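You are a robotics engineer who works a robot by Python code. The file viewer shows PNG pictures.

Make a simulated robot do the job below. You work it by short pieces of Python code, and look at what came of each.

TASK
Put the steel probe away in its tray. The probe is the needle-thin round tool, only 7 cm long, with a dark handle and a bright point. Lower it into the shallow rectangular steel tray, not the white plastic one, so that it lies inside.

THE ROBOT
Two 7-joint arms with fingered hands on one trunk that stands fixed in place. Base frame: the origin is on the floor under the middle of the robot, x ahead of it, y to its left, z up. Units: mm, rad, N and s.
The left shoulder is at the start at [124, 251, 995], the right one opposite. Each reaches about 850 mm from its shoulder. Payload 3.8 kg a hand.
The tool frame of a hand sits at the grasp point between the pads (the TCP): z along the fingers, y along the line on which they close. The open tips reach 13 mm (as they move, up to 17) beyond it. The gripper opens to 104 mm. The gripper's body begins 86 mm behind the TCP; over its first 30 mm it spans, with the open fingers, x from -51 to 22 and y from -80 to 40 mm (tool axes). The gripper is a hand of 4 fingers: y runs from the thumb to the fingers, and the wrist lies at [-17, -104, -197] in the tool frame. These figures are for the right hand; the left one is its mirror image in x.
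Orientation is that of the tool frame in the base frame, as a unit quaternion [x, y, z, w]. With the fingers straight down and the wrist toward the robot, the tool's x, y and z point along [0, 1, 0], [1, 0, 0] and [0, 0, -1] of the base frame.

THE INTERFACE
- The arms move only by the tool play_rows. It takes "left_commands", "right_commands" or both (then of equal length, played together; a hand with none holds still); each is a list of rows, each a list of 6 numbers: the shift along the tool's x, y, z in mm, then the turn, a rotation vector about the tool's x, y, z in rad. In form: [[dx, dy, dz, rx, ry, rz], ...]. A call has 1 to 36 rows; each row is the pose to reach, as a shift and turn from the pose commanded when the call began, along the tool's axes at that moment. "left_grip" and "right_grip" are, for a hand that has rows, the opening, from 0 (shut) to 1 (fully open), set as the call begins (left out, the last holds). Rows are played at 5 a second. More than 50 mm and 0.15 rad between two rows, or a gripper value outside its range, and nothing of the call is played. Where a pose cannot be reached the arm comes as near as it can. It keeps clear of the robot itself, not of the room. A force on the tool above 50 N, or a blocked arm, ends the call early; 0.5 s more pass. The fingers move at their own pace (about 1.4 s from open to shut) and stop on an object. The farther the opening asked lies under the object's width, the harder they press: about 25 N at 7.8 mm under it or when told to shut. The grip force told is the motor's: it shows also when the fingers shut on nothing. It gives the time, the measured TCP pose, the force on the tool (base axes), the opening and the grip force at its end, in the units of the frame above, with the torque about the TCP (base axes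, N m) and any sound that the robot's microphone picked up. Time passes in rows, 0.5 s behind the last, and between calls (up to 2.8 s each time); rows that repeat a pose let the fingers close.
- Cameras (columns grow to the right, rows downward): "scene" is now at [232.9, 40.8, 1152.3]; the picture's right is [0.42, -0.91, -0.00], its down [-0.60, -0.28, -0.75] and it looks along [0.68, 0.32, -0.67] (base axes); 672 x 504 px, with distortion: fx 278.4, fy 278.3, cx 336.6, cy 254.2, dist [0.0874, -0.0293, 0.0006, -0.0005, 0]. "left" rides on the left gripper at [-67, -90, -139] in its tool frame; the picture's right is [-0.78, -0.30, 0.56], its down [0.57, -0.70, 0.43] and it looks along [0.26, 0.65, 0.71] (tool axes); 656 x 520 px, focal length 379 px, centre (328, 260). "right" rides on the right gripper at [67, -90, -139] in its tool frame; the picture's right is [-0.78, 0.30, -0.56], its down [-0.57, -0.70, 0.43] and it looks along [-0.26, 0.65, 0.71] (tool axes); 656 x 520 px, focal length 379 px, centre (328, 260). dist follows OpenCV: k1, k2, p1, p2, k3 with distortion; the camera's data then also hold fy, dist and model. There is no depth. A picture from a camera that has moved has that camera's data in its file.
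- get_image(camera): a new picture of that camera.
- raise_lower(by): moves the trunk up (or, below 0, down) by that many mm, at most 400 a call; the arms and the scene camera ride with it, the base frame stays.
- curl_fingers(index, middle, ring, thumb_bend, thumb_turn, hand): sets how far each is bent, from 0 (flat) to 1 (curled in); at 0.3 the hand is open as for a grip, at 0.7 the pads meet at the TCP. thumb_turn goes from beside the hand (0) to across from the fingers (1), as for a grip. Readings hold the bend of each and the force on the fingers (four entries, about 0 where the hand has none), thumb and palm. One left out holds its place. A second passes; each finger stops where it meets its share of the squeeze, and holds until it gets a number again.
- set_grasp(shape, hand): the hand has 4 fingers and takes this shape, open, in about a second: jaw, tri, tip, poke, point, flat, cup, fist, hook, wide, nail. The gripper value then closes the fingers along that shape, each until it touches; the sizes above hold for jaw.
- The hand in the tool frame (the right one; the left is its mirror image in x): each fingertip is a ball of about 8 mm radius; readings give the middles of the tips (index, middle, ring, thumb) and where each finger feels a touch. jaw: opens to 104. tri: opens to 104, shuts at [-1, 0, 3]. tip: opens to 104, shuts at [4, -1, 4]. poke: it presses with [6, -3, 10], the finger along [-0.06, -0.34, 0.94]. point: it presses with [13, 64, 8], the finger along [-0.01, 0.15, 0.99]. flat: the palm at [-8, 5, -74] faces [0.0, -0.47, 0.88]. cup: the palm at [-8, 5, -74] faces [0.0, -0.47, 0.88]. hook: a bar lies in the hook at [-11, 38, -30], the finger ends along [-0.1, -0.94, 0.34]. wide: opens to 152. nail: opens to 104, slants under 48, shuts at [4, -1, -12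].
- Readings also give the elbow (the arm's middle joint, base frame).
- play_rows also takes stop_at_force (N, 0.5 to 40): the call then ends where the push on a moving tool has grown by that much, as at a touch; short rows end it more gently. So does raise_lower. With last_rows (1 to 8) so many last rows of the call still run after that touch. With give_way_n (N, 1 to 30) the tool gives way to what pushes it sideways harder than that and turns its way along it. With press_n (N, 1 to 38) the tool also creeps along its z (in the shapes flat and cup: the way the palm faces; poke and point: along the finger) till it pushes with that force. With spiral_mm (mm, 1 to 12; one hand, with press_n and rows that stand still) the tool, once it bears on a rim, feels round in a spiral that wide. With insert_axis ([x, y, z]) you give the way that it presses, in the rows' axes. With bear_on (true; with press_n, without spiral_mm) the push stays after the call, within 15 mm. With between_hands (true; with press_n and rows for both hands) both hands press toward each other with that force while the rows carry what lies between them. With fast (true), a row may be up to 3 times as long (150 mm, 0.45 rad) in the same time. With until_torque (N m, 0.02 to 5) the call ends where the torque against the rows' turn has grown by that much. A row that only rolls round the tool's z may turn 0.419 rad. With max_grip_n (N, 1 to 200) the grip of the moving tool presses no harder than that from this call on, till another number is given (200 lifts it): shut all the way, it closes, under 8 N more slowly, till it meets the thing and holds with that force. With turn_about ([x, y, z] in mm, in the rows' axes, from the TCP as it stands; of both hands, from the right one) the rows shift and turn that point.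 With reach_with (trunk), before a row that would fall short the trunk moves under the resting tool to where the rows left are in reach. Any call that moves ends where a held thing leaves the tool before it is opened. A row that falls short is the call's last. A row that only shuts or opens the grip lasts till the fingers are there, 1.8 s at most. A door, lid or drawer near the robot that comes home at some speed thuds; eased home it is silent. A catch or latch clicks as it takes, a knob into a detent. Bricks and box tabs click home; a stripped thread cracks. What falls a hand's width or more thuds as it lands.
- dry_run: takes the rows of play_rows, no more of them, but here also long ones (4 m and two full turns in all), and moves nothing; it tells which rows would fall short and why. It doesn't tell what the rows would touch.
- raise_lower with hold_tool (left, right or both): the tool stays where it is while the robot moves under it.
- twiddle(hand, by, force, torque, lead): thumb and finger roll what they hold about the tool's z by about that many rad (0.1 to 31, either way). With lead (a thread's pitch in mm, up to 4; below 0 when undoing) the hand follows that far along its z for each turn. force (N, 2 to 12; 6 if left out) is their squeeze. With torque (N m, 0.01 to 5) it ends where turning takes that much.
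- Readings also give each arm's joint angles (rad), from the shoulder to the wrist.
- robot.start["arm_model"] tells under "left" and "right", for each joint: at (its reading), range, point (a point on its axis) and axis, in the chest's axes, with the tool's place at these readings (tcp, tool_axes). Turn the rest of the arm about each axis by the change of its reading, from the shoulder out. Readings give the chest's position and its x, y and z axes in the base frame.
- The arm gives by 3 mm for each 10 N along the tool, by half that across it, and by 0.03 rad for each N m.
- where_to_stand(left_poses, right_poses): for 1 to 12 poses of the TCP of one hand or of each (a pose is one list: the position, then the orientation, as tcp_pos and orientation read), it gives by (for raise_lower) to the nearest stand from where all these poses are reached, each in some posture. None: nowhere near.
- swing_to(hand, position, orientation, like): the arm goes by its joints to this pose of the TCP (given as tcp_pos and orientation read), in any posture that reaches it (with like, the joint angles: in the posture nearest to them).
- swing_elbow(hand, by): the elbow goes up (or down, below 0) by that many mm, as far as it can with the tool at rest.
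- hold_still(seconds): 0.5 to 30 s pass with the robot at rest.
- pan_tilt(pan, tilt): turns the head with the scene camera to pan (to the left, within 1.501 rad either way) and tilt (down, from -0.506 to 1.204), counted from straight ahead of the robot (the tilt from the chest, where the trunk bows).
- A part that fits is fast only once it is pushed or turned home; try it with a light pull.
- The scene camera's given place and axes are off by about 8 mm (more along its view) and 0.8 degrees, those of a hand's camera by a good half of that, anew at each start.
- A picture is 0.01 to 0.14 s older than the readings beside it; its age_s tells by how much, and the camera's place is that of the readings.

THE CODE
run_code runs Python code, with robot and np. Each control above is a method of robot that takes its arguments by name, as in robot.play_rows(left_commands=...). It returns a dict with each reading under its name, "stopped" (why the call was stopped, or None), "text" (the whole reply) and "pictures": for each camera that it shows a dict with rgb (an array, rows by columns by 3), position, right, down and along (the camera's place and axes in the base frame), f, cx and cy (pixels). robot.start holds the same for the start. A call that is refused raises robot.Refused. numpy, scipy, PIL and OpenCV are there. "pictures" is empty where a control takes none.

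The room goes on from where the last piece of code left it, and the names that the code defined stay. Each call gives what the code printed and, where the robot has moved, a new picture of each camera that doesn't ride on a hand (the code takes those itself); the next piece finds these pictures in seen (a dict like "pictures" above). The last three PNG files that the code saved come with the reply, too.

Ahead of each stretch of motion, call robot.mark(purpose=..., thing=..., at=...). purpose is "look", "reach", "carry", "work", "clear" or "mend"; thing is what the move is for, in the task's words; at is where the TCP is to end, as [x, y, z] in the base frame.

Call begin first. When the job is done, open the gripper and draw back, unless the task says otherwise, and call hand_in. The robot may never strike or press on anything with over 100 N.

Request:
begin()

```text
The code runs in /workdir/runs/start0.
time: 0.0
left_tcp_pos: [389.5, 453.8, 1023.5]
left_orientation: [0.707, 0.707, 0.0, -0.001]
left_force: [-0.4, -0.8, 0.6]
left_moment: [0.04, 0.03, 0.0]
left_opening: 103.8
left_gripper_force: 0.1
left_shape: jaw
left_bend: [0.3, 0.3, 0.3, 0.3, 0.98]
left_finger forces: [0.0, 0.0, 0.0, 0.1, 0.0, 0.0]
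left_fingertips: [[-12.0, 58.8, 3.2], [11.2, 60.2, 4.7], [35.1, 60.0, -0.1], [-0.3, -60.1, 0.6]]
left_joint angles: [0.417, 1.438, 0.899, 2.135, 1.677, -1.953, 0.494]
left_elbow: [143.7, 573.8, 978.7]
right_tcp_pos: [430.3, 28.0, 1027.6]
right_orientation: [0.707, 0.707, -0.002, 0.001]
right_force: [0.0, 1.0, 0.6]
right_moment: [-0.03, 0.0, 0.03]
right_opening: 103.5
right_gripper_force: 0.1
right_shape: jaw
right_bend: [0.3, 0.3, 0.3, 0.3, 0.98]
right_finger forces: [0.0, 0.0, 0.1, 0.0, 0.0, 0.0]
right_fingertips: [[12.4, 59.5, 4.0], [-11.1, 60.0, 3.7], [-34.8, 59.2, -0.8], [-0.2, -60.4, 1.0]]
right_joint angles: [2.278, 0.12, -1.152, 1.943, -1.649, 2.011, -1.384]
right_elbow: [415.6, -263.3, 1136.9]
trunk travel left (down, up): [-150.0, 606.0]
chest position: [109.3, 1.6, 998.6]
chest axes: [[0.959, -0.0001, -0.2833], [-0.0004, 1.0, -0.0016], [0.2833, 0.0016, 0.959]]
head pan, tilt: [0.438, 0.724]
at 0 s; pictures: scene
```

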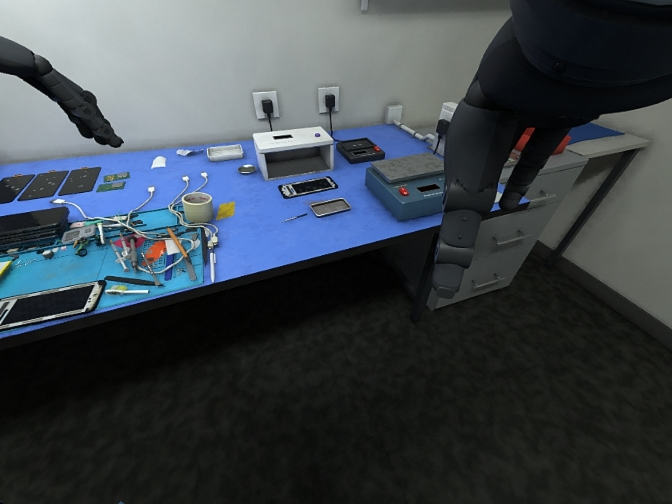

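```python
from PIL import Image
import cv2, json
print(robot.start.keys())
print({k:(v if k!='rgb' else v.shape) for k,v in robot.start['pictures']['scene'].items()})
print(robot.start['arm_model'])
S0=robot.get_image(camera='scene')
print(S0.keys())
def pic(r,c):
    return r['pictures'][c] if 'pictures' in r else r
s0=pic(S0,'scene')
l0=pic(robot.get_image(camera='left'),'left')
r0=pic(robot.get_image(camera='right'),'right')
def crop(p,box,sc,name):
    im=Image.fromarray(p['rgb']).crop(box)
    im=im.resize((int(im.width*sc),int(im.height*sc)),Image.LANCZOS); im.save(name)
crop(s0,(230,150,400,260),7,'a.png')
Image.fromarray(l0['rgb']).save('b.png');Image.fromarray(r0['rgb']).save('c.png')
for p in (l0,r0): print({k:(v if k!='rgb' else v.shape) for k,v in p.items()})
```

```text
dict_keys(['stopped', 'text', 'time', 'left_tcp_pos', 'left_orientation', 'left_force', 'left_moment', 'left_opening', 'left_gripper_force', 'left_shape', 'left_bend', 'left_finger forces', 'left_fingertips', 'left_joint angles', 'left_elbow', 'right_tcp_pos', 'right_orientation', 'right_force', 'right_moment', 'right_opening', 'right_gripper_force', 'right_shape', 'right_bend', 'right_finger forces', 'right_fingertips', 'right_joint angles', 'right_elbow', 'trunk travel left (down, up)', 'chest position', 'chest axes', 'head pan, tilt', 'pictures', 'arm_model'])
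{'position': array([ 232.9,   40.8, 1152.3]), 'right': array([ 4.241e-01, -9.056e-01, -2.000e-04]), 'down': array([-0.6028, -0.2821, -0.7464]), 'along': array([ 0.6759,  0.3167, -0.6655]), 'f': 278.4, 'cx': 336.6, 'cy': 254.2, 'fy': 278.3, 'dist': array([ 0.0874, -0.0293,  0.0006, -0.0005,  0.    ]), 'model': 'radial', 'age_s': 0.126, 'rgb': (504, 672, 3)}
{'left': {'at': [0.41678, 1.4378, 0.89867, 2.13367, 1.67709, -1.95302, 0.49445], 'range': [[-1.15192, 2.96706], [-0.40143, 2.56563], [-2.56563, 2.56563], [0.03491, 2.51327], [-2.86234, 2.86234], [-2.00713, 2.00713], [-3.00197, 3.00197]], 'point': [[15.8, 180.1, 0.4], [15.7, 249.1, 0.5], [20.9, 345.0, -11.1], [40.5, 571.7, -9.6], [63.4, 556.0, 86.2], [100.6, 466.5, 263.8], [144.9, 466.6, 231.2]], 'axis': [[0.0004, -1.0, -0.0015], [0.9128, -0.0002, 0.4084], [-0.0537, -0.9914, 0.1196], [0.9663, -0.0818, -0.2439], [-0.1841, 0.4424, -0.8777], [-0.2812, -0.8794, -0.3842], [-0.8052, -0.0016, 0.593]], 'slides': [False, False, False, False, False, False, False], 'tcp': [257.0, 450.1, 105.4], 'tool_axes': [[-0.0003, 1.0, 0.0024], [0.9582, -0.0004, 0.2862], [0.2862, 0.0024, -0.9582]]}, 'right': {'at': [2.27765, 0.11973, -1.15262, 1.94238, -1.64986, 2.01114, -1.38422], 'range': [[-1.15192, 2.96706], [-0.40143, 2.56563], [-2.56563, 2.56563], [0.03491, 2.51327], [-2.86234, 2.86234], [-2.00713, 2.00713], [-3.00197, 3.00197]], 'point': [[15.9, -183.2, -0.1], [16.0, -252.2, -0.2], [88.7, -263.8, 62.4], [253.1, -264.1, 219.8], [229.7, -173.1, 253.1], [140.0, 6.7, 277.2], [184.2, 6.8, 244.6]], 'axis': [[0.0004, -1.0, -0.0015], [0.6525, 0.0014, -0.7578], [0.7524, -0.1201, 0.6477], [-0.6328, -0.4045, 0.6602], [-0.4434, 0.8883, 0.1193], [-0.5828, -0.1846, -0.7914], [0.805, 0.0016, -0.5932]], 'slides': [False, False, False, False, False, False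, False], 'tcp': [296.2, 23.9, 118.8], 'tool_axes': [[-0.0008, 1.0, 0.0017], [0.9583, 0.0003, 0.2859], [0.2859, 0.0018, -0.9583]]}}
dict_keys(['stopped', 'text', 'taken', 'pictures'])
{'position': array([ 300.7,  387.3, 1162.6]), 'right': array([-0.2969, -0.7759, -0.5566]), 'down': array([-0.701 ,  0.5729, -0.4248]), 'along': array([ 0.6485,  0.264 , -0.714 ]), 'f': 378.6, 'cx': 328.0, 'cy': 260.0, 'age_s': 0.099, 'rgb': (520, 656, 3)}
{'position': array([ 340.8,   95.8, 1166.7]), 'right': array([ 0.2982, -0.7744,  0.558 ]), 'down': array([-0.7011, -0.5744, -0.4225]), 'along': array([ 0.6477, -0.2652, -0.7143]), 'f': 378.6, 'cx': 328.0, 'cy': 260.0, 'age_s': 0.116, 'rgb': (520, 656, 3)}
at 0 s; pictures: a.png, b.png, c.png
```

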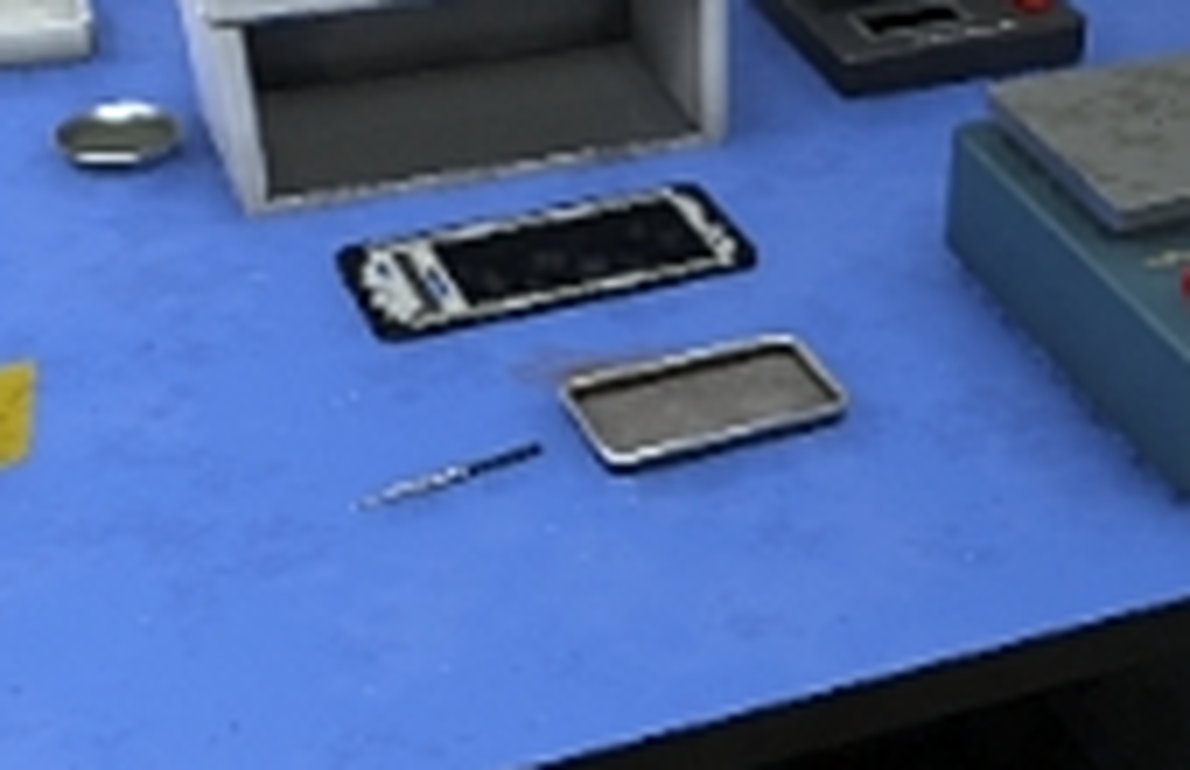

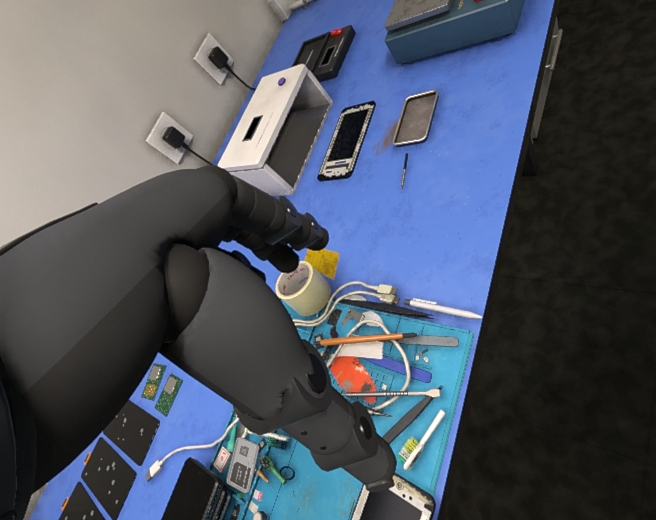

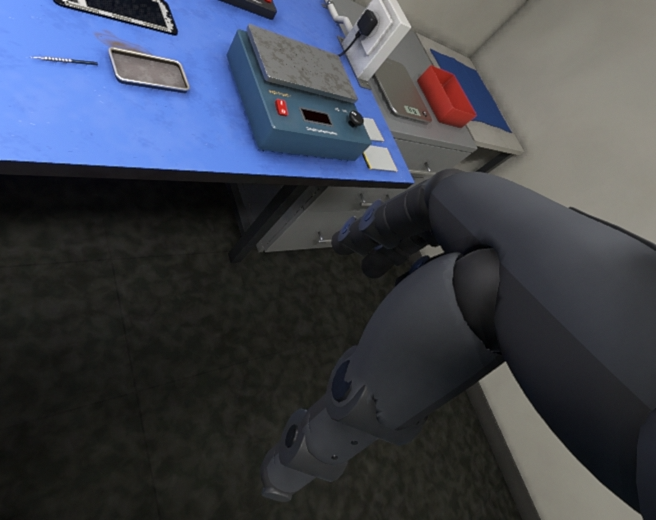

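```python
crop(l0,(360,80,460,200),8,'a.png')
crop(r0,(20,30,200,110),7,'b.png')
crop(s0,(0,130,340,330),4,'c.png')
```

```text
at 0 s; pictures: a.png, b.png, c.png
```

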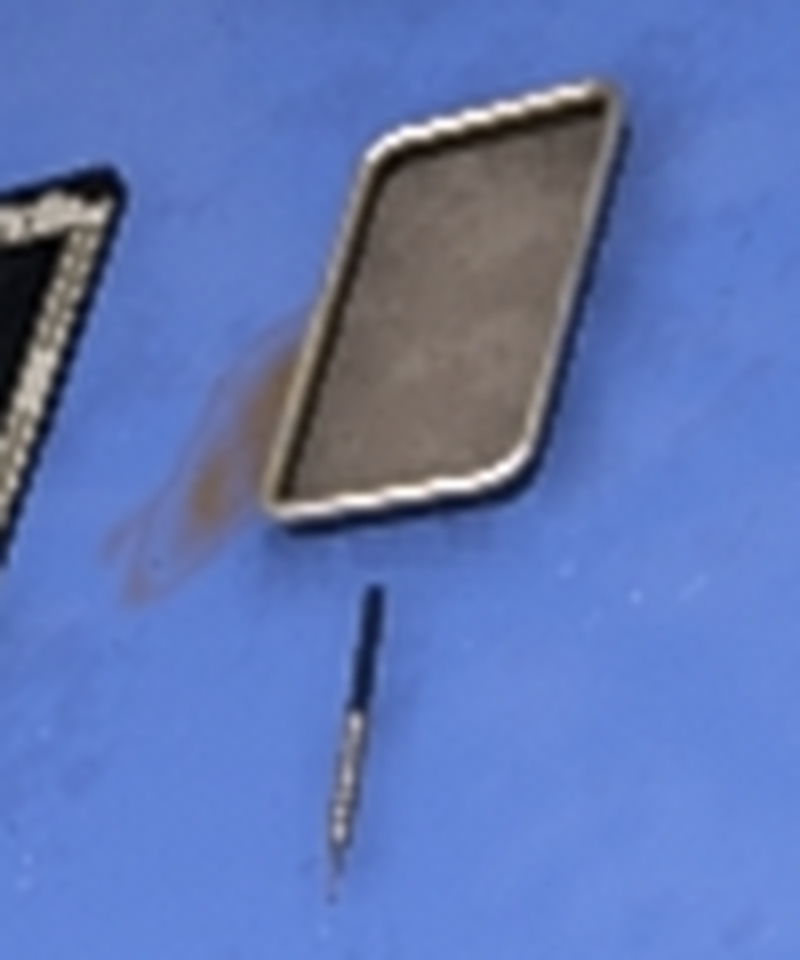

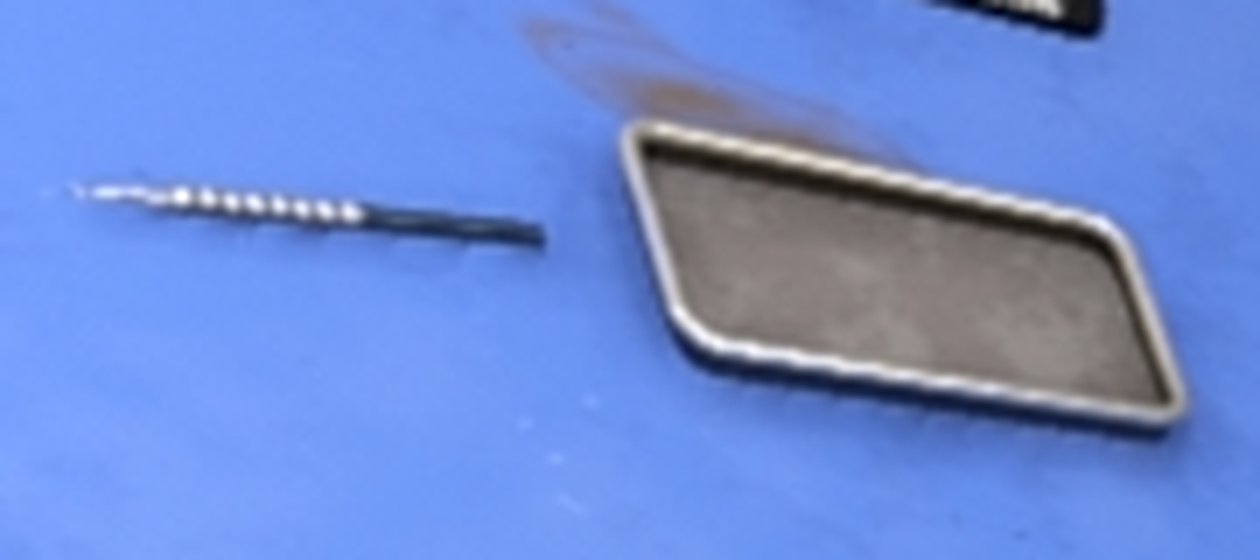

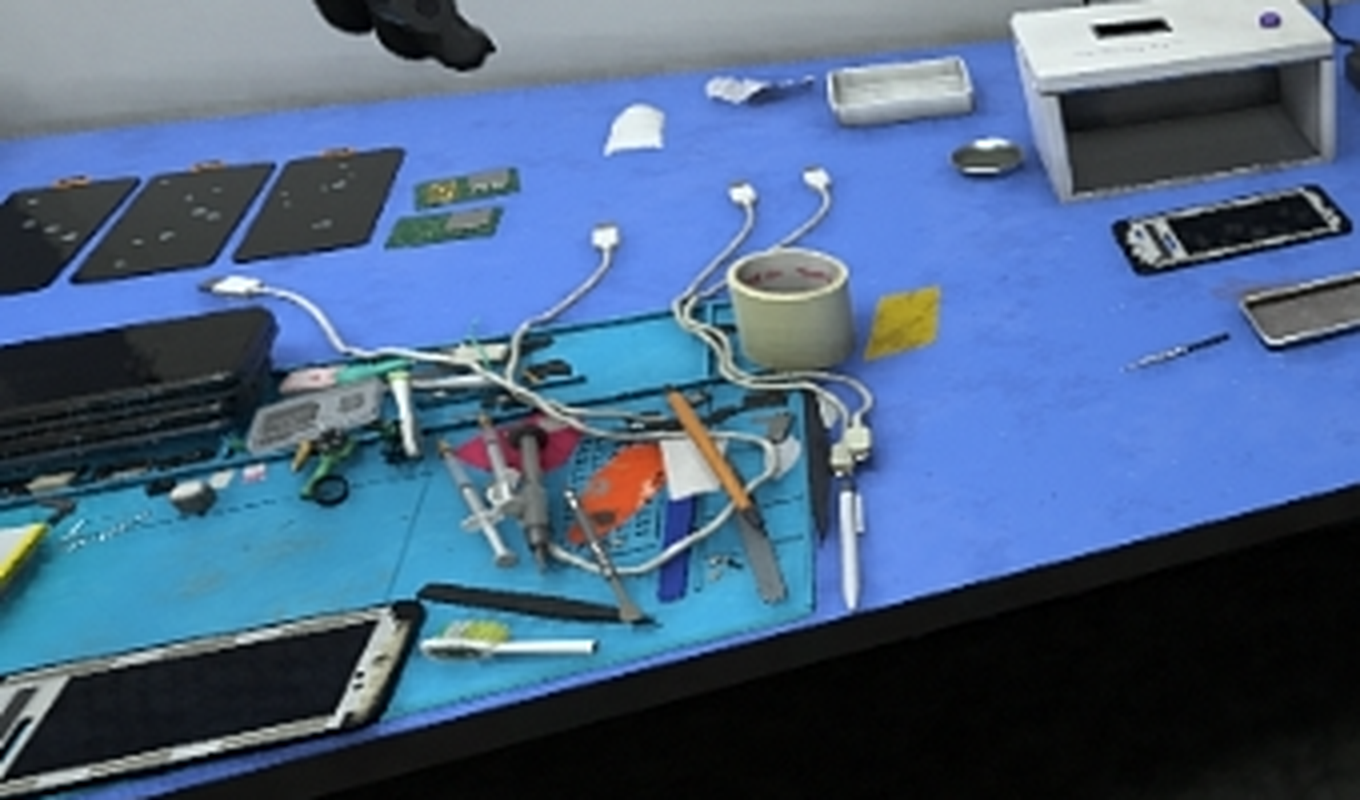

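```python
from scipy.spatial.transform import Rotation as Rot
def ray(p,u,v):
    fy=p.get('fy',p['f'])
    if 'dist' in p:
        K=np.array([[p['f'],0,p['cx']],[0,fy,p['cy']],[0,0,1]])
        x,y=cv2.undistortPoints(np.array([[[u,v]]],float),K,np.array(p['dist']))[0,0]
    else: x,y=(u-p['cx'])/p['f'],(v-p['cy'])/fy
    d=np.array(p['along'])+x*np.array(p['right'])+y*np.array(p['down'])
    return np.array(p['position'],float),d/np.linalg.norm(d)
def tri(obs):
    A=np.zeros((3,3));b=np.zeros(3);rs=[ray(*o) for o in obs]
    for o,d in rs:
        M=np.eye(3)-np.outer(d,d);A+=M;b+=M@o
    X=np.linalg.solve(A,b)
    return X,[float(np.linalg.norm(np.cross(X-o,d))) for o,d in rs]
def onz(p,u,v,z):
    o,d=ray(p,u,v);return o+d*(z-o[2])/d[2]
def proj(p,X):
    q=np.array(X,float)-p['position'];x,y,z=q@p['right'],q@p['down'],q@p['along']
    x/=z;y/=z
    if 'dist' in p:
        k1,k2,p1,p2,k3=p['dist'];r2=x*x+y*y;s=1+k1*r2+k2*r2*r2
        x,y=x*s+2*p1*x*y+p2*(r2+2*x*x),y*s+p1*(r2+2*y*y)+2*p2*x*y
    return np.array([p['cx']+p['f']*x,p['cy']+p.get('fy',p['f'])*y])
S=lambda X,Y:(s0,230+X/7,150+Y/7)
L=lambda X,Y:(l0,360+X/8,80+Y/8)
R=lambda X,Y:(r0,20+X/7,30+Y/7)
pts={'butt':[S(541,448),L(375,585),R(545,237)],
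'junction':[S(468,470),L(358,711),R(364,214)],
'tip':[S(353,508),L(332,900),R(60,190)],
'tray farleft':[S(562,385),L(270,515),R(630,127)],
'tray nearleft':[S(615,464),L(520,465),R(693,338)],
'tray nearright':[S(843,403),L(613,88),R(1180,412)],
'tray farright':[S(790,338),L(375,152),R(1112,225)]}
np.set_printoptions(precision=1,suppress=True)
for k,o in pts.items():
    X,e=tri(o);X2,e2=tri(o[1:]);print(k,X,np.array(e),'| hands',X2,np.array(e2))
```

```text
butt [746.3 352.9 756.8] [9.6 1.9 9.8] | hands [763.9 352.1 742.3] [0.8 0.8]
junction [722.5 369.5 757.1] [9.3 1.4 9.3] | hands [738.4 369.2 743.3] [0.3 0.3]
tip [685.4 393.2 757.9] [9.3 2.6 8.8] | hands [699.3 393.4 745.4] [1.1 1.1]
tray farleft [775.9 359.7 763.6] [10.   0.8 10.8] | hands [796.5 359.4 746.8] [0.4 0.4]
tray nearleft [742.3 320.7 762.3] [9.2 1.5 9.2] | hands [758.4 318.9 749.5] [0.2 0.2]
tray nearright [811.  261.1 763.3] [10.1  1.4 10.9] | hands [833.5 257.  746.7] [0. 0.]
tray farright [846.9 299.  761.5] [ 9.7  1.1 10.6] | hands [869.8 296.5 745.4] [0.4 0.4]
at 0 s; pictures: none, as the robot has not moved
```

```python
def Rdown(yaw_deg):
    a=np.radians(yaw_deg)
    y=np.array([np.cos(a),np.sin(a),0]);z=np.array([0,0,-1.]);x=np.cross(y,z)
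    return Rot.from_matrix(np.c_[x,y,z])
def row(p0,R0,p,Rr):
    return list(R0.inv().apply(np.array(p,float)-p0))+list((R0.inv()*Rr).as_rotvec())
st=robot.start
P0=np.array(st['left_tcp_pos']);R0=Rot.from_quat(st['left_orientation'])
ps=[([725,368,850],57),([733,372,748],57),([733,372,790],57),([812,308,790],50),([812,308,750],50),([780,300,880],50)]
print(robot.dry_run(left_commands=[row(P0,R0,p,Rdown(y)) for p,y in ps])['text'])
print(robot.where_to_stand(left_poses=[list(p)+list(Rdown(y).as_quat()) for p,y in ps])['text'])
for n,(u,v) in {'tape':(302,290),'whitebox near corner':(293,194),'whitebox r':(333,102),'phone':(320,178),'hot':(400,63),'edge':(517,175),'edge2':(480,320)}.items(): print(n,onz(l0,u,v,748))
```

```text
left hand would fall short: row 4, 5, 6 (row 4: joint 1, 2 at its end (1 is at the shoulder); short by 76.0 mm and 0.087 rad; another posture of the arm reaches the last pose; with reach_with the robot looks for a place from which the rows are in reach)
left fingertips at the last pose, as now bent (base frame): [[826.0, 336.0, 879.0], [809.0, 351.0, 878.0], [791.0, 367.0, 882.0], [740.0, 252.0, 881.0]]
by: -100.0
tape [659.1 599.3 748. ]
whitebox near corner [863.  553.5 748. ]
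whitebox r [1014.8  398.5  748. ]
phone [848.7 493.5 748. ]
hot [963.2 261.5 748. ]
edge [604.9 270.8 748. ]
edge2 [473.3 405.2 748. ]
at 0 s; pictures: scene
```

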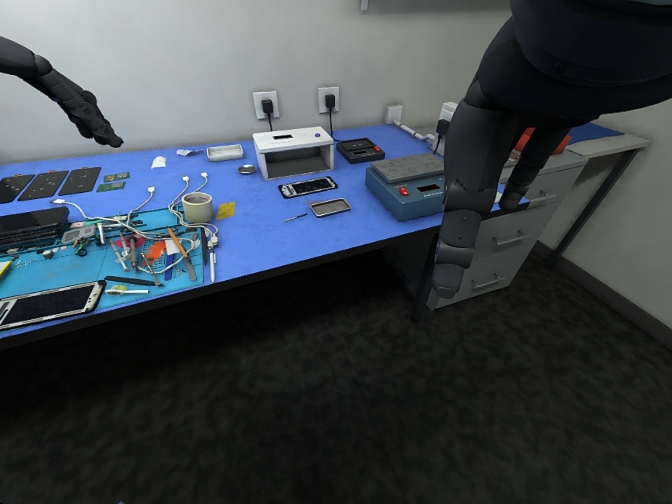

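```python
from scipy.optimize import least_squares
AM=st['arm_model']['left']
def fk(q,cp,ca):
    # ca rows: chest axes in base
    Rm=np.eye(3);t=np.zeros(3);pts=[]
    for i in range(7):
        a=np.array(AM['axis'][i]);p=np.array(AM['point'][i])
        pts.append(Rm@p+t)
        Ri=Rot.from_rotvec(a/np.linalg.norm(a)*(q[i]-AM['at'][i])).as_matrix()
        t=Rm@(p-Ri@p)+t;Rm=Rm@Ri
    C=np.array(ca).T
    return C@(Rm@np.array(AM['tcp'])+t)+cp, C@Rm@np.array(AM['tool_axes']).T,[C@x+cp for x in pts]
cp=np.array(st['chest position']);ca=np.array(st['chest axes'])
lo,hi=np.array(AM['range']).T
def ik(p,Rr,q0,cp=cp,ca=ca,w=0.5):
    def f(q):
        a,b,_=fk(q,cp,ca)
        return np.r_[a-p,300*(Rr.inv()*Rot.from_matrix(b)).as_rotvec(),w*(q-q0)]
    r=least_squares(f,np.clip(q0,lo+.03,hi-.03),bounds=(lo+.02,hi-.02))
    return r.x,np.linalg.norm(r.fun[:6])
np.set_printoptions(precision=2,suppress=True)
q0=np.array(st['left_joint angles'])
print(fk(q0,cp,ca)[:2])
rng=np.random.default_rng(0)
for p,y in [([733,372,748],57),([812,308,750],50),([812,308,790],50)]:
    print(p)
    q,e=ik(np.array(p),Rdown(y),q0);print(' near',q,round(e,1),fk(q,cp,ca)[2][3])
    for k in range(8):
        q,e=ik(np.array(p),Rdown(y),rng.uniform(lo,hi));print('  ',q,round(e,1),fk(q,cp,ca)[2][3])
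for p,y in ps: print(p,robot.where_to_stand(left_poses=[list(p)+list(Rdown(y).as_quat())])['text'])
```

```text
(array([ 385.33,  451.67, 1026.22]), array([[ 0.,  1.,  0.],
       [ 1., -0.,  0.],
       [ 0.,  0., -1.]]))
[733, 372, 748]
 near [ 1.26  0.4  -0.51  1.22  0.07 -1.75  1.12] 0.0 [388.71 363.67 845.29]
   [ 2.24  0.45 -2.55  1.22  1.51 -1.04  1.8 ] 0.0 [ 409.86  374.7  1083.36]
   [ 1.35  0.51 -0.76  1.22 -2.84  1.73 -1.87] 0.0 [388.95 391.45 871.73]
   [ 2.13 -0.38  2.28  1.22 -2.48 -0.55  0.65] 0.0 [ 425.49  151.6  1060.1 ]
   [-1.08  2.55  1.02  1.22  1.21 -1.27  1.74] 0.0 [ 402.6   410.96 1036.05]
   [ 2.13 -0.38  2.28  1.22 -2.48 -0.55  0.65] 0.0 [ 425.48  151.6  1060.11]
   [-1.08  2.55  1.02  1.22 -1.93  1.27 -1.4 ] 0.0 [ 402.62  410.95 1036.01]
   [ 1.52  0.62 -1.12  1.22 -2.56  1.64 -1.7 ] 0.0 [390.95 416.39 914.85]
   [ 1.9   0.65 -1.83  1.22 -2.11  1.4  -1.46] 0.0 [ 398.33  423.12 1000.42]
[812, 308, 750]
 near [ 1.53  0.14 -0.57  0.6   0.04 -1.43  1.05] 0.0 [437.26 280.   916.34]
   [ 1.99  0.18 -2.39  0.6  -1.48  1.06 -1.75] 0.0 [ 445.21  288.92 1015.01]
   [ 1.55 -0.21  0.69  0.6   2.    1.23 -2.42] 0.0 [436.14 202.85 921.2 ]
   [ 1.54  0.16 -0.64  0.6   0.09 -1.43  1.07] 0.0 [437.51 283.24 918.65]
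   [ 1.69  0.31 -2.55  0.05 -0.14  0.66  2.98] 228.2 [428.15 332.93 918.17]
   [ 1.64  0.29  0.15  0.05 -2.84  0.73  2.98] 229.1 [431.27 347.41 958.46]
   [ 2.04 -0.33  2.55  0.88  2.84 -0.56  1.43] 71.0 [ 434.24  163.12 1028.06]
   [ 2.13 -0.38  2.32  1.27  1.39  0.36  2.98] 88.5 [ 425.73  150.82 1057.76]
   [ 1.78 -0.05  1.73  0.05  0.88  1.12 -2.13] 9.8 [446.64 264.87 966.45]
[812, 308, 790]
 near [ 1.59  0.15 -0.58  0.63  0.06 -1.5   1.03] 0.0 [440.84 282.62 933.77]
   [ 2.11 -0.34  2.55  0.91  2.84 -0.59  1.4 ] 80.5 [ 430.09  158.62 1047.96]
   [ 1.54  0.04 -0.19  0.63 -0.31 -1.48  0.9 ] 0.0 [440.21 257.65 923.37]
   [ 1.94  0.27 -1.91  0.63  1.25 -1.26  1.34] 0.0 [ 442.36  308.97 1012.09]
   [ 2.2  -0.38  2.31  1.29  1.35  0.41  2.98] 92.7 [ 420.53  151.04 1078.99]
   [ 1.86 -0.04  2.45  0.05  0.16  1.17 -2.15] 11.2 [447.49 257.48 974.7 ]
   [ 1.83 -0.04  0.92  0.05 -1.44 -1.2   0.97] 11.2 [ 447.84  260.81 1003.67]
   [-1.13  2.55  1.26  1.2   1.1  -1.26  1.58] 58.8 [ 404.99  408.43 1029.15]
   [ 2.2  -0.38  2.31  1.29  1.35  0.41  2.98] 92.7 [ 420.53  151.04 1079.  ]
[725, 368, 850] by: -100.0
[733, 372, 748] by: -100.0
[733, 372, 790] by: -100.0
[812, 308, 790] by: -100.0
[812, 308, 750] by: -100.0
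[780, 300, 880] by: -100.0
at 0 s; pictures: scene
```

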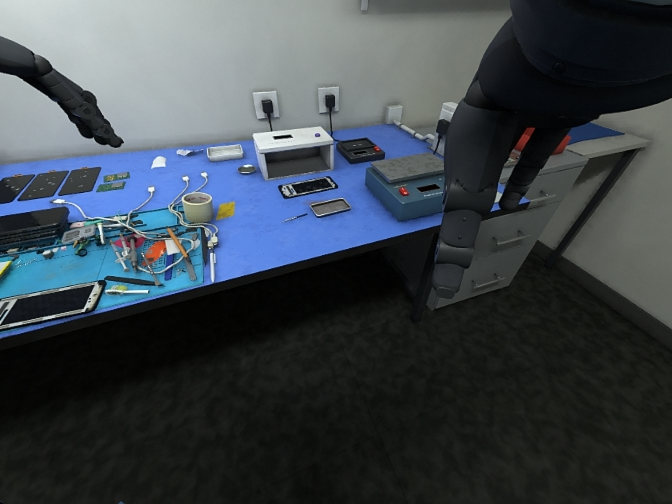

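```python
PH=np.array([730,370,850.]);RH=Rdown(57)
for seed in ([1.26,0.4,-0.51,1.22,0.07,-1.75,1.12],[1.5,0.6,-1.1,1.22,0.58,-1.64,1.44],[1.7,0.65,-1.5,1.22,0.8,-1.5,1.55]):
    q1,e=ik(PH,RH,np.array(seed));print('goal',q1,e)
    for s in np.linspace(0,1,9):
        a,b,J=fk(q0+s*(q1-q0),cp,ca);print('  ',a.round(),b[:,2],J[3].round())
```

```text
goal [ 1.44  0.4  -0.5   1.24  0.1  -1.93  1.03] 0.0002405096878120108
   [ 385.  452. 1026.] [ 0.  0. -1.] [145. 573. 977.]
   [ 425.  490. 1000.] [ 0.03 -0.16 -0.99] [162. 567. 937.]
   [467. 515. 962.] [ 0.05 -0.29 -0.96] [189. 554. 903.]
   [514. 523. 918.] [ 0.05 -0.37 -0.93] [223. 536. 876.]
   [562. 513. 876.] [ 0.03 -0.41 -0.91] [262. 511. 859.]
   [610. 487. 843.] [-0.01 -0.39 -0.92] [303. 480. 852.]
   [655. 451. 825.] [-0.03 -0.32 -0.95] [344. 445. 856.]
   [695. 411. 827.] [-0.04 -0.19 -0.98] [381. 405. 871.]
   [730. 370. 850.] [-0.  0. -1.] [411. 363. 895.]
goal [ 1.68  0.61 -1.07  1.24  0.62 -1.81  1.35] 0.00023413876289228854
   [ 385.  452. 1026.] [ 0.  0. -1.] [145. 573. 977.]
   [425. 473. 996.] [-0.02 -0.19 -0.98] [163. 568. 945.]
   [470. 481. 959.] [-0.03 -0.34 -0.94] [190. 559. 919.]
   [519. 474. 919.] [-0.06 -0.43 -0.9 ] [224. 544. 901.]
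   [567. 455. 882.] [-0.09 -0.47 -0.88] [263. 525. 892.]
   [613. 427. 852.] [-0.11 -0.44 -0.89] [302. 502. 894.]
   [655. 400. 834.] [-0.11 -0.36 -0.93] [340. 475. 906.]
   [694. 379. 831.] [-0.08 -0.21 -0.97] [374. 446. 928.]
   [730. 370. 850.] [-0.  0. -1.] [401. 415. 959.]
goal [ 1.88  0.67 -1.43  1.24  0.89 -1.69  1.48] 0.00024778979155639405
   [ 385.  452. 1026.] [ 0.  0. -1.] [145. 573. 977.]
   [427. 463. 994.] [-0.04 -0.21 -0.98] [165. 568. 948.]
   [474. 460. 956.] [-0.07 -0.37 -0.93] [194. 559. 925.]
   [524. 442. 918.] [-0.11 -0.47 -0.87] [230. 545. 911.]
   [573. 414. 882.] [-0.15 -0.51 -0.85] [269. 527. 907.]
   [617. 384. 852.] [-0.17 -0.48 -0.86] [309. 505. 916.]
   [656. 361. 832.] [-0.16 -0.38 -0.91] [345. 480. 936.]
   [694. 355. 829.] [-0.1  -0.22 -0.97] [375. 454. 966.]
   [730. 370. 850.] [-0.  0. -1.] [ 396.  427. 1004.]
at 0 s; pictures: none, as the robot has not moved
```

```python
PH=np.array([730,370,855.])
q1,e=ik(PH,RH,np.array([1.5,0.6,-1.1,1.22,0.58,-1.64,1.44]))
robot.mark(purpose='reach',thing='steel probe',at=PH.tolist())
r=robot.set_grasp(shape='nail',hand='left')
print(r['left_fingertips'],r['left_opening'],r['left_bend'])
r=robot.swing_to(hand='left',position=PH.tolist(),orientation=RH.as_quat().tolist(),like=q1.tolist())
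print(r['text'])
l1=pic(robot.get_image(camera='left'),'left');r1=r
crop(l1,(0,0,656,520),2,'a.png')
```

```text
[[-12.6, 58.3, 3.1], [10.2, -3.4, -41.7], [30.8, -7.6, -48.9], [-0.3, -60.1, 0.6]] 98.2 [0.32, 0.9, 0.92, 0.3, 0.98]
time: 5.7
left_tcp_pos: [729.0, 369.7, 854.6]
left_orientation: [0.284, 0.959, 0.0, 0.002]
left_force: [-0.2, 0.9, 0.0]
left_moment: [0.0, -0.01, -0.01]
left_opening: 98.2
left_gripper_force: 0.1
left_shape: nail
left_bend: [0.32, 0.93, 0.95, 0.3, 0.98]
left_finger forces: [0.0, 0.0, 0.0, 0.1, 0.1, 0.0]
left_fingertips: [[-12.6, 58.3, 3.1], [11.7, -2.7, -45.6], [30.3, -6.9, -54.4], [-0.3, -60.1, 0.6]]
left_joint angles: [1.71, 0.637, -1.108, 1.276, 0.667, -1.82, 1.377]
left_elbow: [396.9, 420.4, 965.9]
right_tcp_pos: [430.7, 27.0, 1026.0]
right_orientation: [0.707, 0.707, -0.002, 0.001]
right_force: [-0.8, 0.1, 0.1]
right_moment: [-0.01, 0.0, 0.03]
right_opening: 103.5
right_gripper_force: 0.2
right_shape: jaw
right_bend: [0.3, 0.3, 0.3, 0.3, 0.98]
right_finger forces: [0.0, 0.0, 0.0, 0.1, 0.1, 0.1]
right_fingertips: [[12.4, 59.5, 4.0], [-11.1, 60.0, 3.7], [-34.9, 59.8, 0.3], [-0.2, -60.4, 1.0]]
right_joint angles: [2.281, 0.115, -1.152, 1.941, -1.648, 2.014, -1.382]
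right_elbow: [415.8, -259.8, 1139.1]
trunk travel left (down, up): [-150.0, 606.0]
chest position: [110.6, 0.0, 998.2]
chest axes: [[0.9586, -0.0003, -0.2846], [0.0, 1.0, -0.0009], [0.2846, 0.0009, 0.9586]]
head pan, tilt: [0.438, 0.724]
at 6 s; pictures: scene, a.png
```

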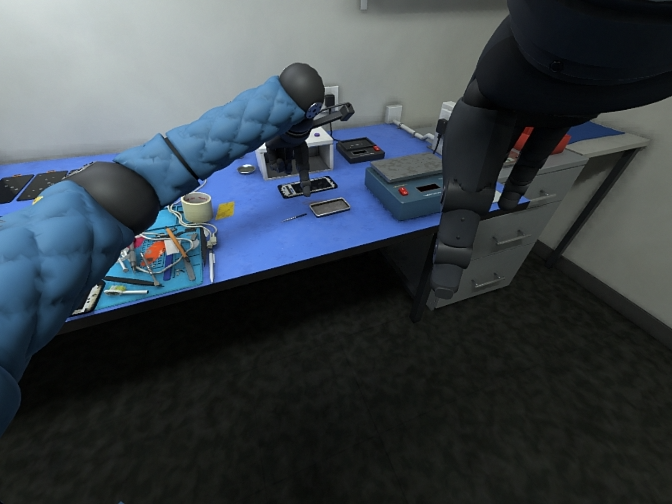

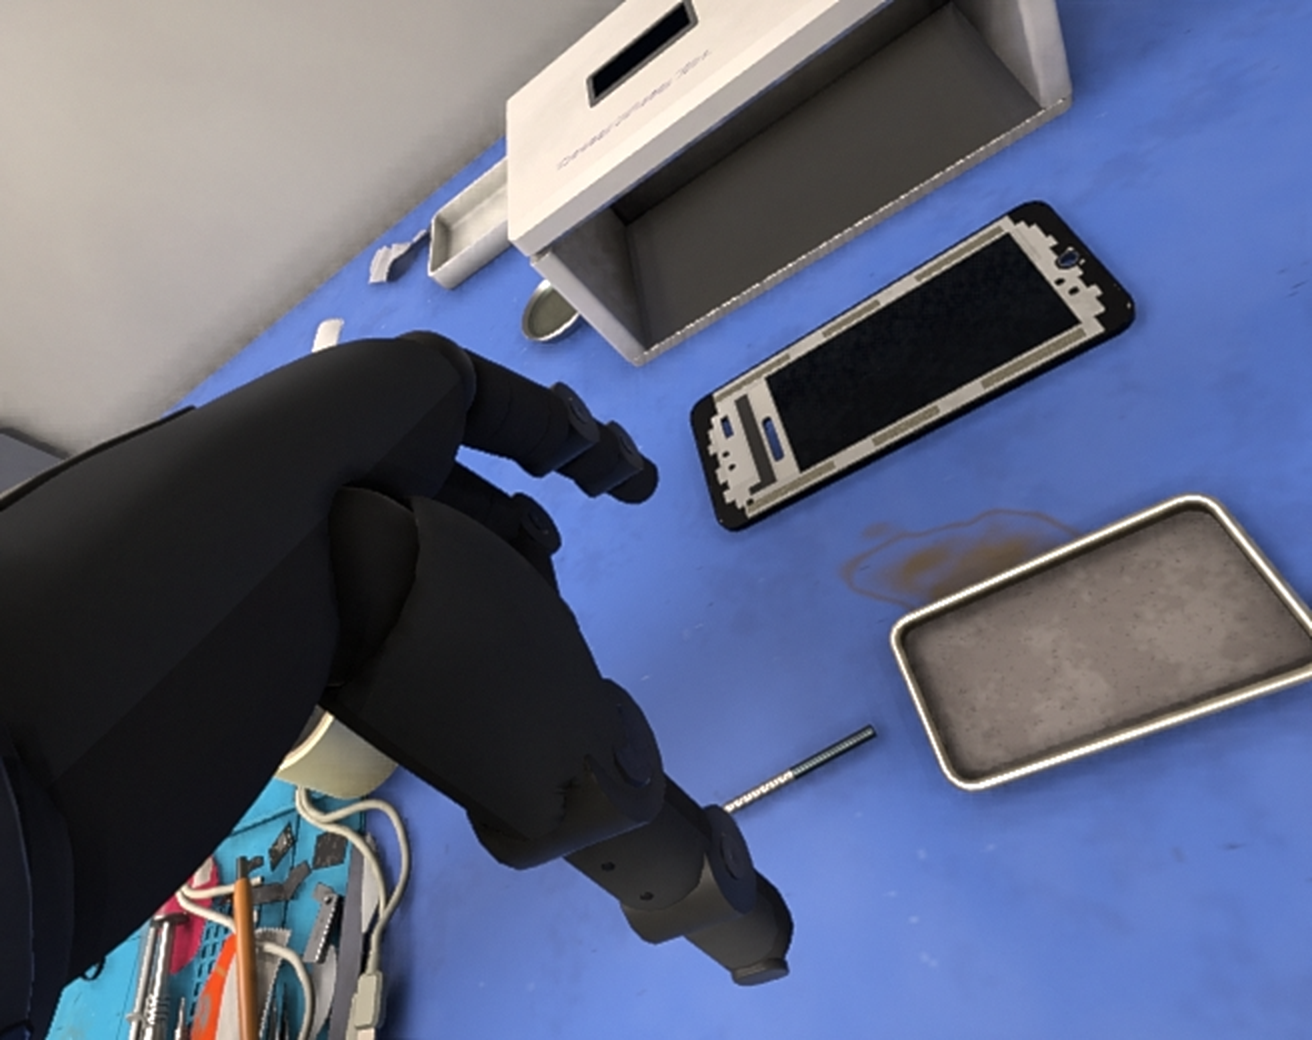

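```python
print({k:(v if k!='rgb' else v.shape) for k,v in l1.items()})
crop(l1,(340,230,656,420),4,'a.png')
crop(l1,(250,30,600,290),4,'b.png')
crop(l0,(270,70,450,210),7,'c.png')
```

```text
{'position': array([738. , 257.6, 995.3]), 'right': array([ 0.49, -0.67, -0.55]), 'down': array([-0.86, -0.28, -0.43]), 'along': array([ 0.13,  0.69, -0.71]), 'f': 378.6, 'cx': 328.0, 'cy': 260.0, 'age_s': 0.092, 'rgb': (520, 656, 3)}
at 6 s; pictures: a.png, b.png, c.png
```

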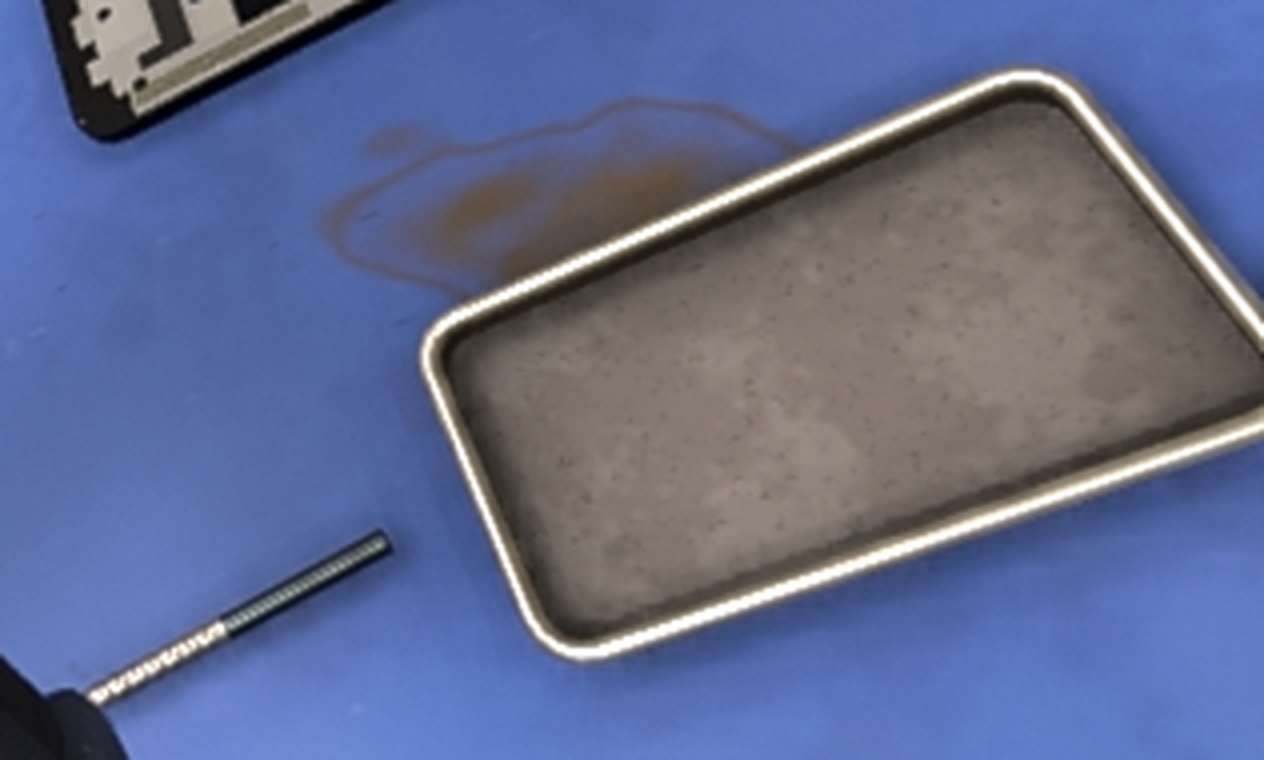

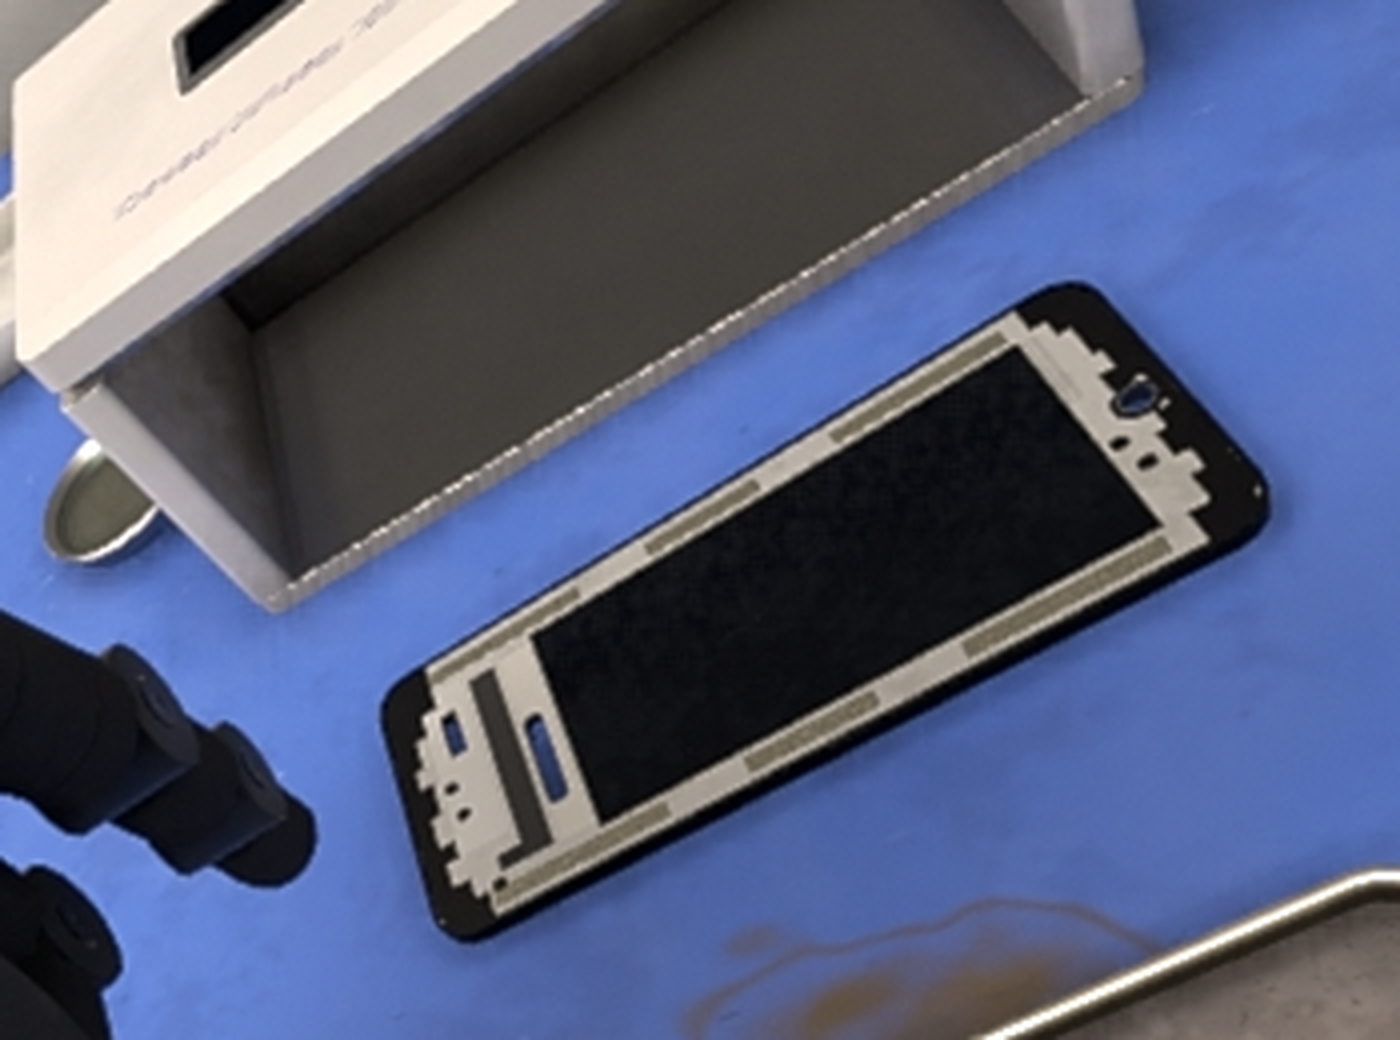

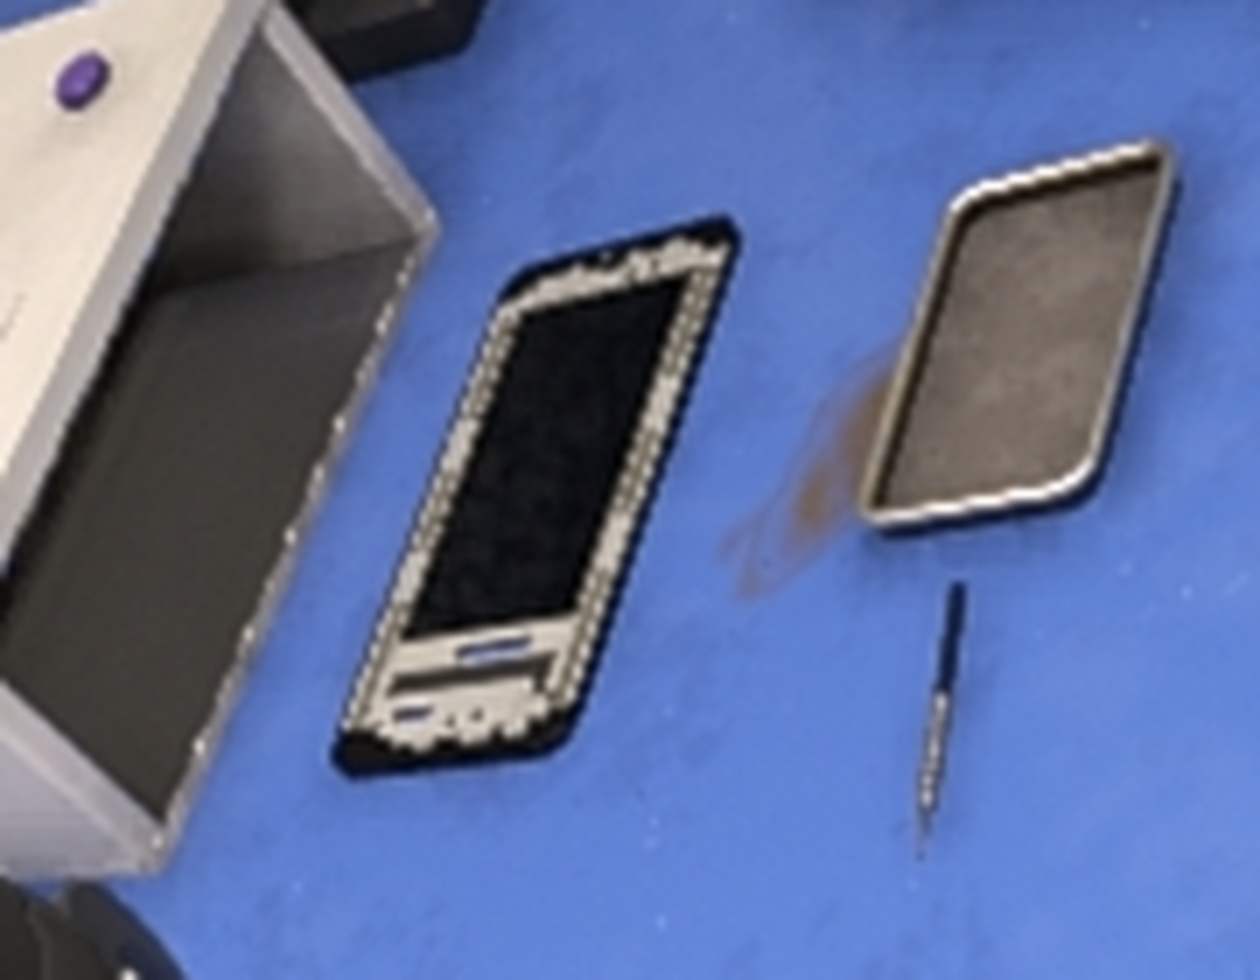

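```python
A=lambda X,Y:(l1,340+X/4,230+Y/4)
B=lambda X,Y:(l1,250+X/4,30+Y/4)
C=lambda X,Y:(l0,270+X/7,70+Y/7)
l0['cam']='l';l1['cam']='l';r0['cam']='r';s0['cam']='s'
F={'butt':[A(387,541),L(375,585),R(545,237),S(541,448)],
'junction':[A(226,630),L(358,711),R(364,214),S(468,470)],
'tip':[L(332,900),R(60,190),S(353,508)],
'speck':[A(370,216),C(768,563),R(572,45)],
'w1':[A(357,709),C(1131,568),R(590,402)],
'p1':[B(532,636),C(403,638),S(430,238)],'p2':[B(602,822),C(575,610),S(470,307)],'p3':[B(1160,523),C(686,277),S(715,258)],'p4':[B(1018,346),C(517,320),S(668,196)],
'slot':[B(546,757),C(494,650),S(435,281)],'slot2':[B(454,733),C(412,714)],
'box':[B(278,612),C(158,872),S(250,215)],
'tFL':[A(434,340),L(272,512),R(632,129),S(564,387)],
'tNL':[A(560,645),L(517,465),R(695,338),S(615,462)],
'tFR':[A(1045,78),L(377,152),R(1112,225),S(790,339)],
'tNR':[L(611,90),R(1178,412),S(843,403)]}
def corr(p,e):
    M=np.c_[p['right'],p['down'],p['along']]
    M2=M@Rot.from_rotvec(e[3:]).as_matrix()
    q=dict(p);q['position']=p['position']+M@e[:3];q['right'],q['down'],q['along']=M2.T
    return q
def tool2base(r,v): return np.array(r['left_tcp_pos'])+Rot.from_quat(r['left_orientation']).apply(v)
known=[(B(268,838),tool2base(r1,r1['left_fingertips'][0]),1.5)]
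print('index tip proj',proj(l1,known[0][1]),known[0][0][1:], 'thumb',proj(l1,tool2base(r1,r1['left_fingertips'][3]))*2)
def BA(F,known,verbose=True):
    names=list(F);X0=np.array([tri(F[n])[0] for n in names])
    ci={'l':0,'r':1,'s':2};sig={'l':[2.5,2.5,3.5,.005,.005,.005],'r':[2.5,2.5,3.5,.005,.005,.005],'s':[4.5,4.5,7,.009,.009,.009]}
    sg=np.r_[sig['l'],sig['r'],sig['s']]
    def f(x):
        E=(x[:18]*sg).reshape(3,6);X=x[18:].reshape(-1,3);res=[x[:18]]
        for n,Xn in zip(names,X):
            s=1.2 if n[0]=='t' or n=='box' else .5
            for p,u,v in F[n]: res.append((proj(corr(p,E[ci[p['cam']]]),Xn)-[u,v])/s)
        for (p,u,v),Xk,s in known: res.append((proj(corr(p,E[ci[p['cam']]]),Xk)-[u,v])/s)
        return np.concatenate(res)
    o=least_squares(f,np.r_[np.zeros(18),X0.ravel()],loss='soft_l1',f_scale=2)
    cov=np.linalg.inv(o.jac.T@o.jac);sd=np.sqrt(np.diag(cov))[18:].reshape(-1,3)
    E=(o.x[:18]*sg).reshape(3,6);X=o.x[18:].reshape(-1,3)
    if verbose:
        print('cost',o.cost,len(o.fun)-len(o.x));print(E[:,:3],np.degrees(E[:,3:]))
        for n,a,b in zip(names,X,sd):print(n,a,b)
    return E,dict(zip(names,X))
E,X=BA(F,known)
print(np.linalg.norm(X['tip']-X['butt']))
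_=BA(F,[],True)
```

```text
index tip proj [314.89 241.97] (317.0, 239.5) thumb [746.5  954.35]
cost 156.3623907141435 58
[[ 0.26  1.05 -5.29]
 [-3.79 -2.7  -5.9 ]
 [ 0.23 -3.99 -0.81]] [[-0.13 -0.14 -0.41]
 [ 0.17 -0.44  0.08]
 [-0.21  0.58  0.41]]
butt [745.06 353.99 759.91] [0.99 1.72 2.16]
junction [719.75 370.19 761.55] [1.   1.7  2.03]
tip [683.   394.37 762.58] [2.81 2.29 3.42]
speck [794.02 384.58 757.58] [0.96 1.73 2.32]
w1 [722.73 339.23 768.02] [2.47 3.   4.84]
p1 [856.85 467.48 761.68] [1.11 1.89 2.4 ]
p2 [820.72 427.1  760.98] [0.97 1.79 2.34]
p3 [906.58 358.12 754.67] [1.93 2.06 3.12]
p4 [943.29 399.64 755.45] [2.12 2.16 3.07]
slot [831.43 449.13 759.41] [0.99 1.8  2.33]
slot2 [830.88 474.59 760.11] [0.95 1.8  2.29]
box [852.38 555.09 755.39] [1.93 2.87 3.06]
tFL [777.03 360.71 764.3 ] [1.28 1.94 2.78]
tNL [743.75 322.98 764.07] [1.22 1.87 2.64]
tFR [846.67 299.72 763.3 ] [2.   2.03 3.53]
tNR [814.02 263.35 763.13] [4.38 2.19 4.27]
74.08051142408284
cost 154.87865355085174 56
[[ 3.68  1.75 -4.22]
 [-3.74 -1.74 -4.49]
 [ 1.2  -2.53 -0.78]] [[-0.13 -0.25 -0.47]
 [ 0.09 -0.39  0.02]
 [-0.28  0.64  0.34]]
butt [746.21 352.91 756.48] [1.58 1.84 3.33]
junction [720.8  369.13 758.11] [1.52 1.81 3.26]
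tip [683.66 393.25 759.43] [2.93 2.41 4.22]
speck [795.28 383.62 754.14] [1.58 1.82 3.47]
w1 [723.68 338.24 764.85] [2.56 2.86 5.1 ]
p1 [858.16 466.86 758.4 ] [1.64 1.91 3.51]
p2 [821.98 426.31 757.64] [1.56 1.84 3.47]
p3 [908.07 357.21 751.41] [2.33 2.11 4.04]
p4 [944.84 398.89 752.22] [2.47 2.19 4.  ]
slot [832.7  448.43 756.09] [1.55 1.84 3.47]
slot2 [832.1  473.95 756.83] [1.5  1.83 3.42]
box [853.56 554.73 752.16] [2.21 2.88 4.  ]
tFL [778.26 359.67 760.89] [1.8  2.03 3.77]
tNL [744.95 321.79 760.65] [1.76 2.   3.64]
tFR [848.14 298.58 759.93] [2.45 2.12 4.35]
tNR [815.4  262.06 759.79] [4.56 2.32 4.99]
at 6 s; pictures: none, as the robot has not moved
```

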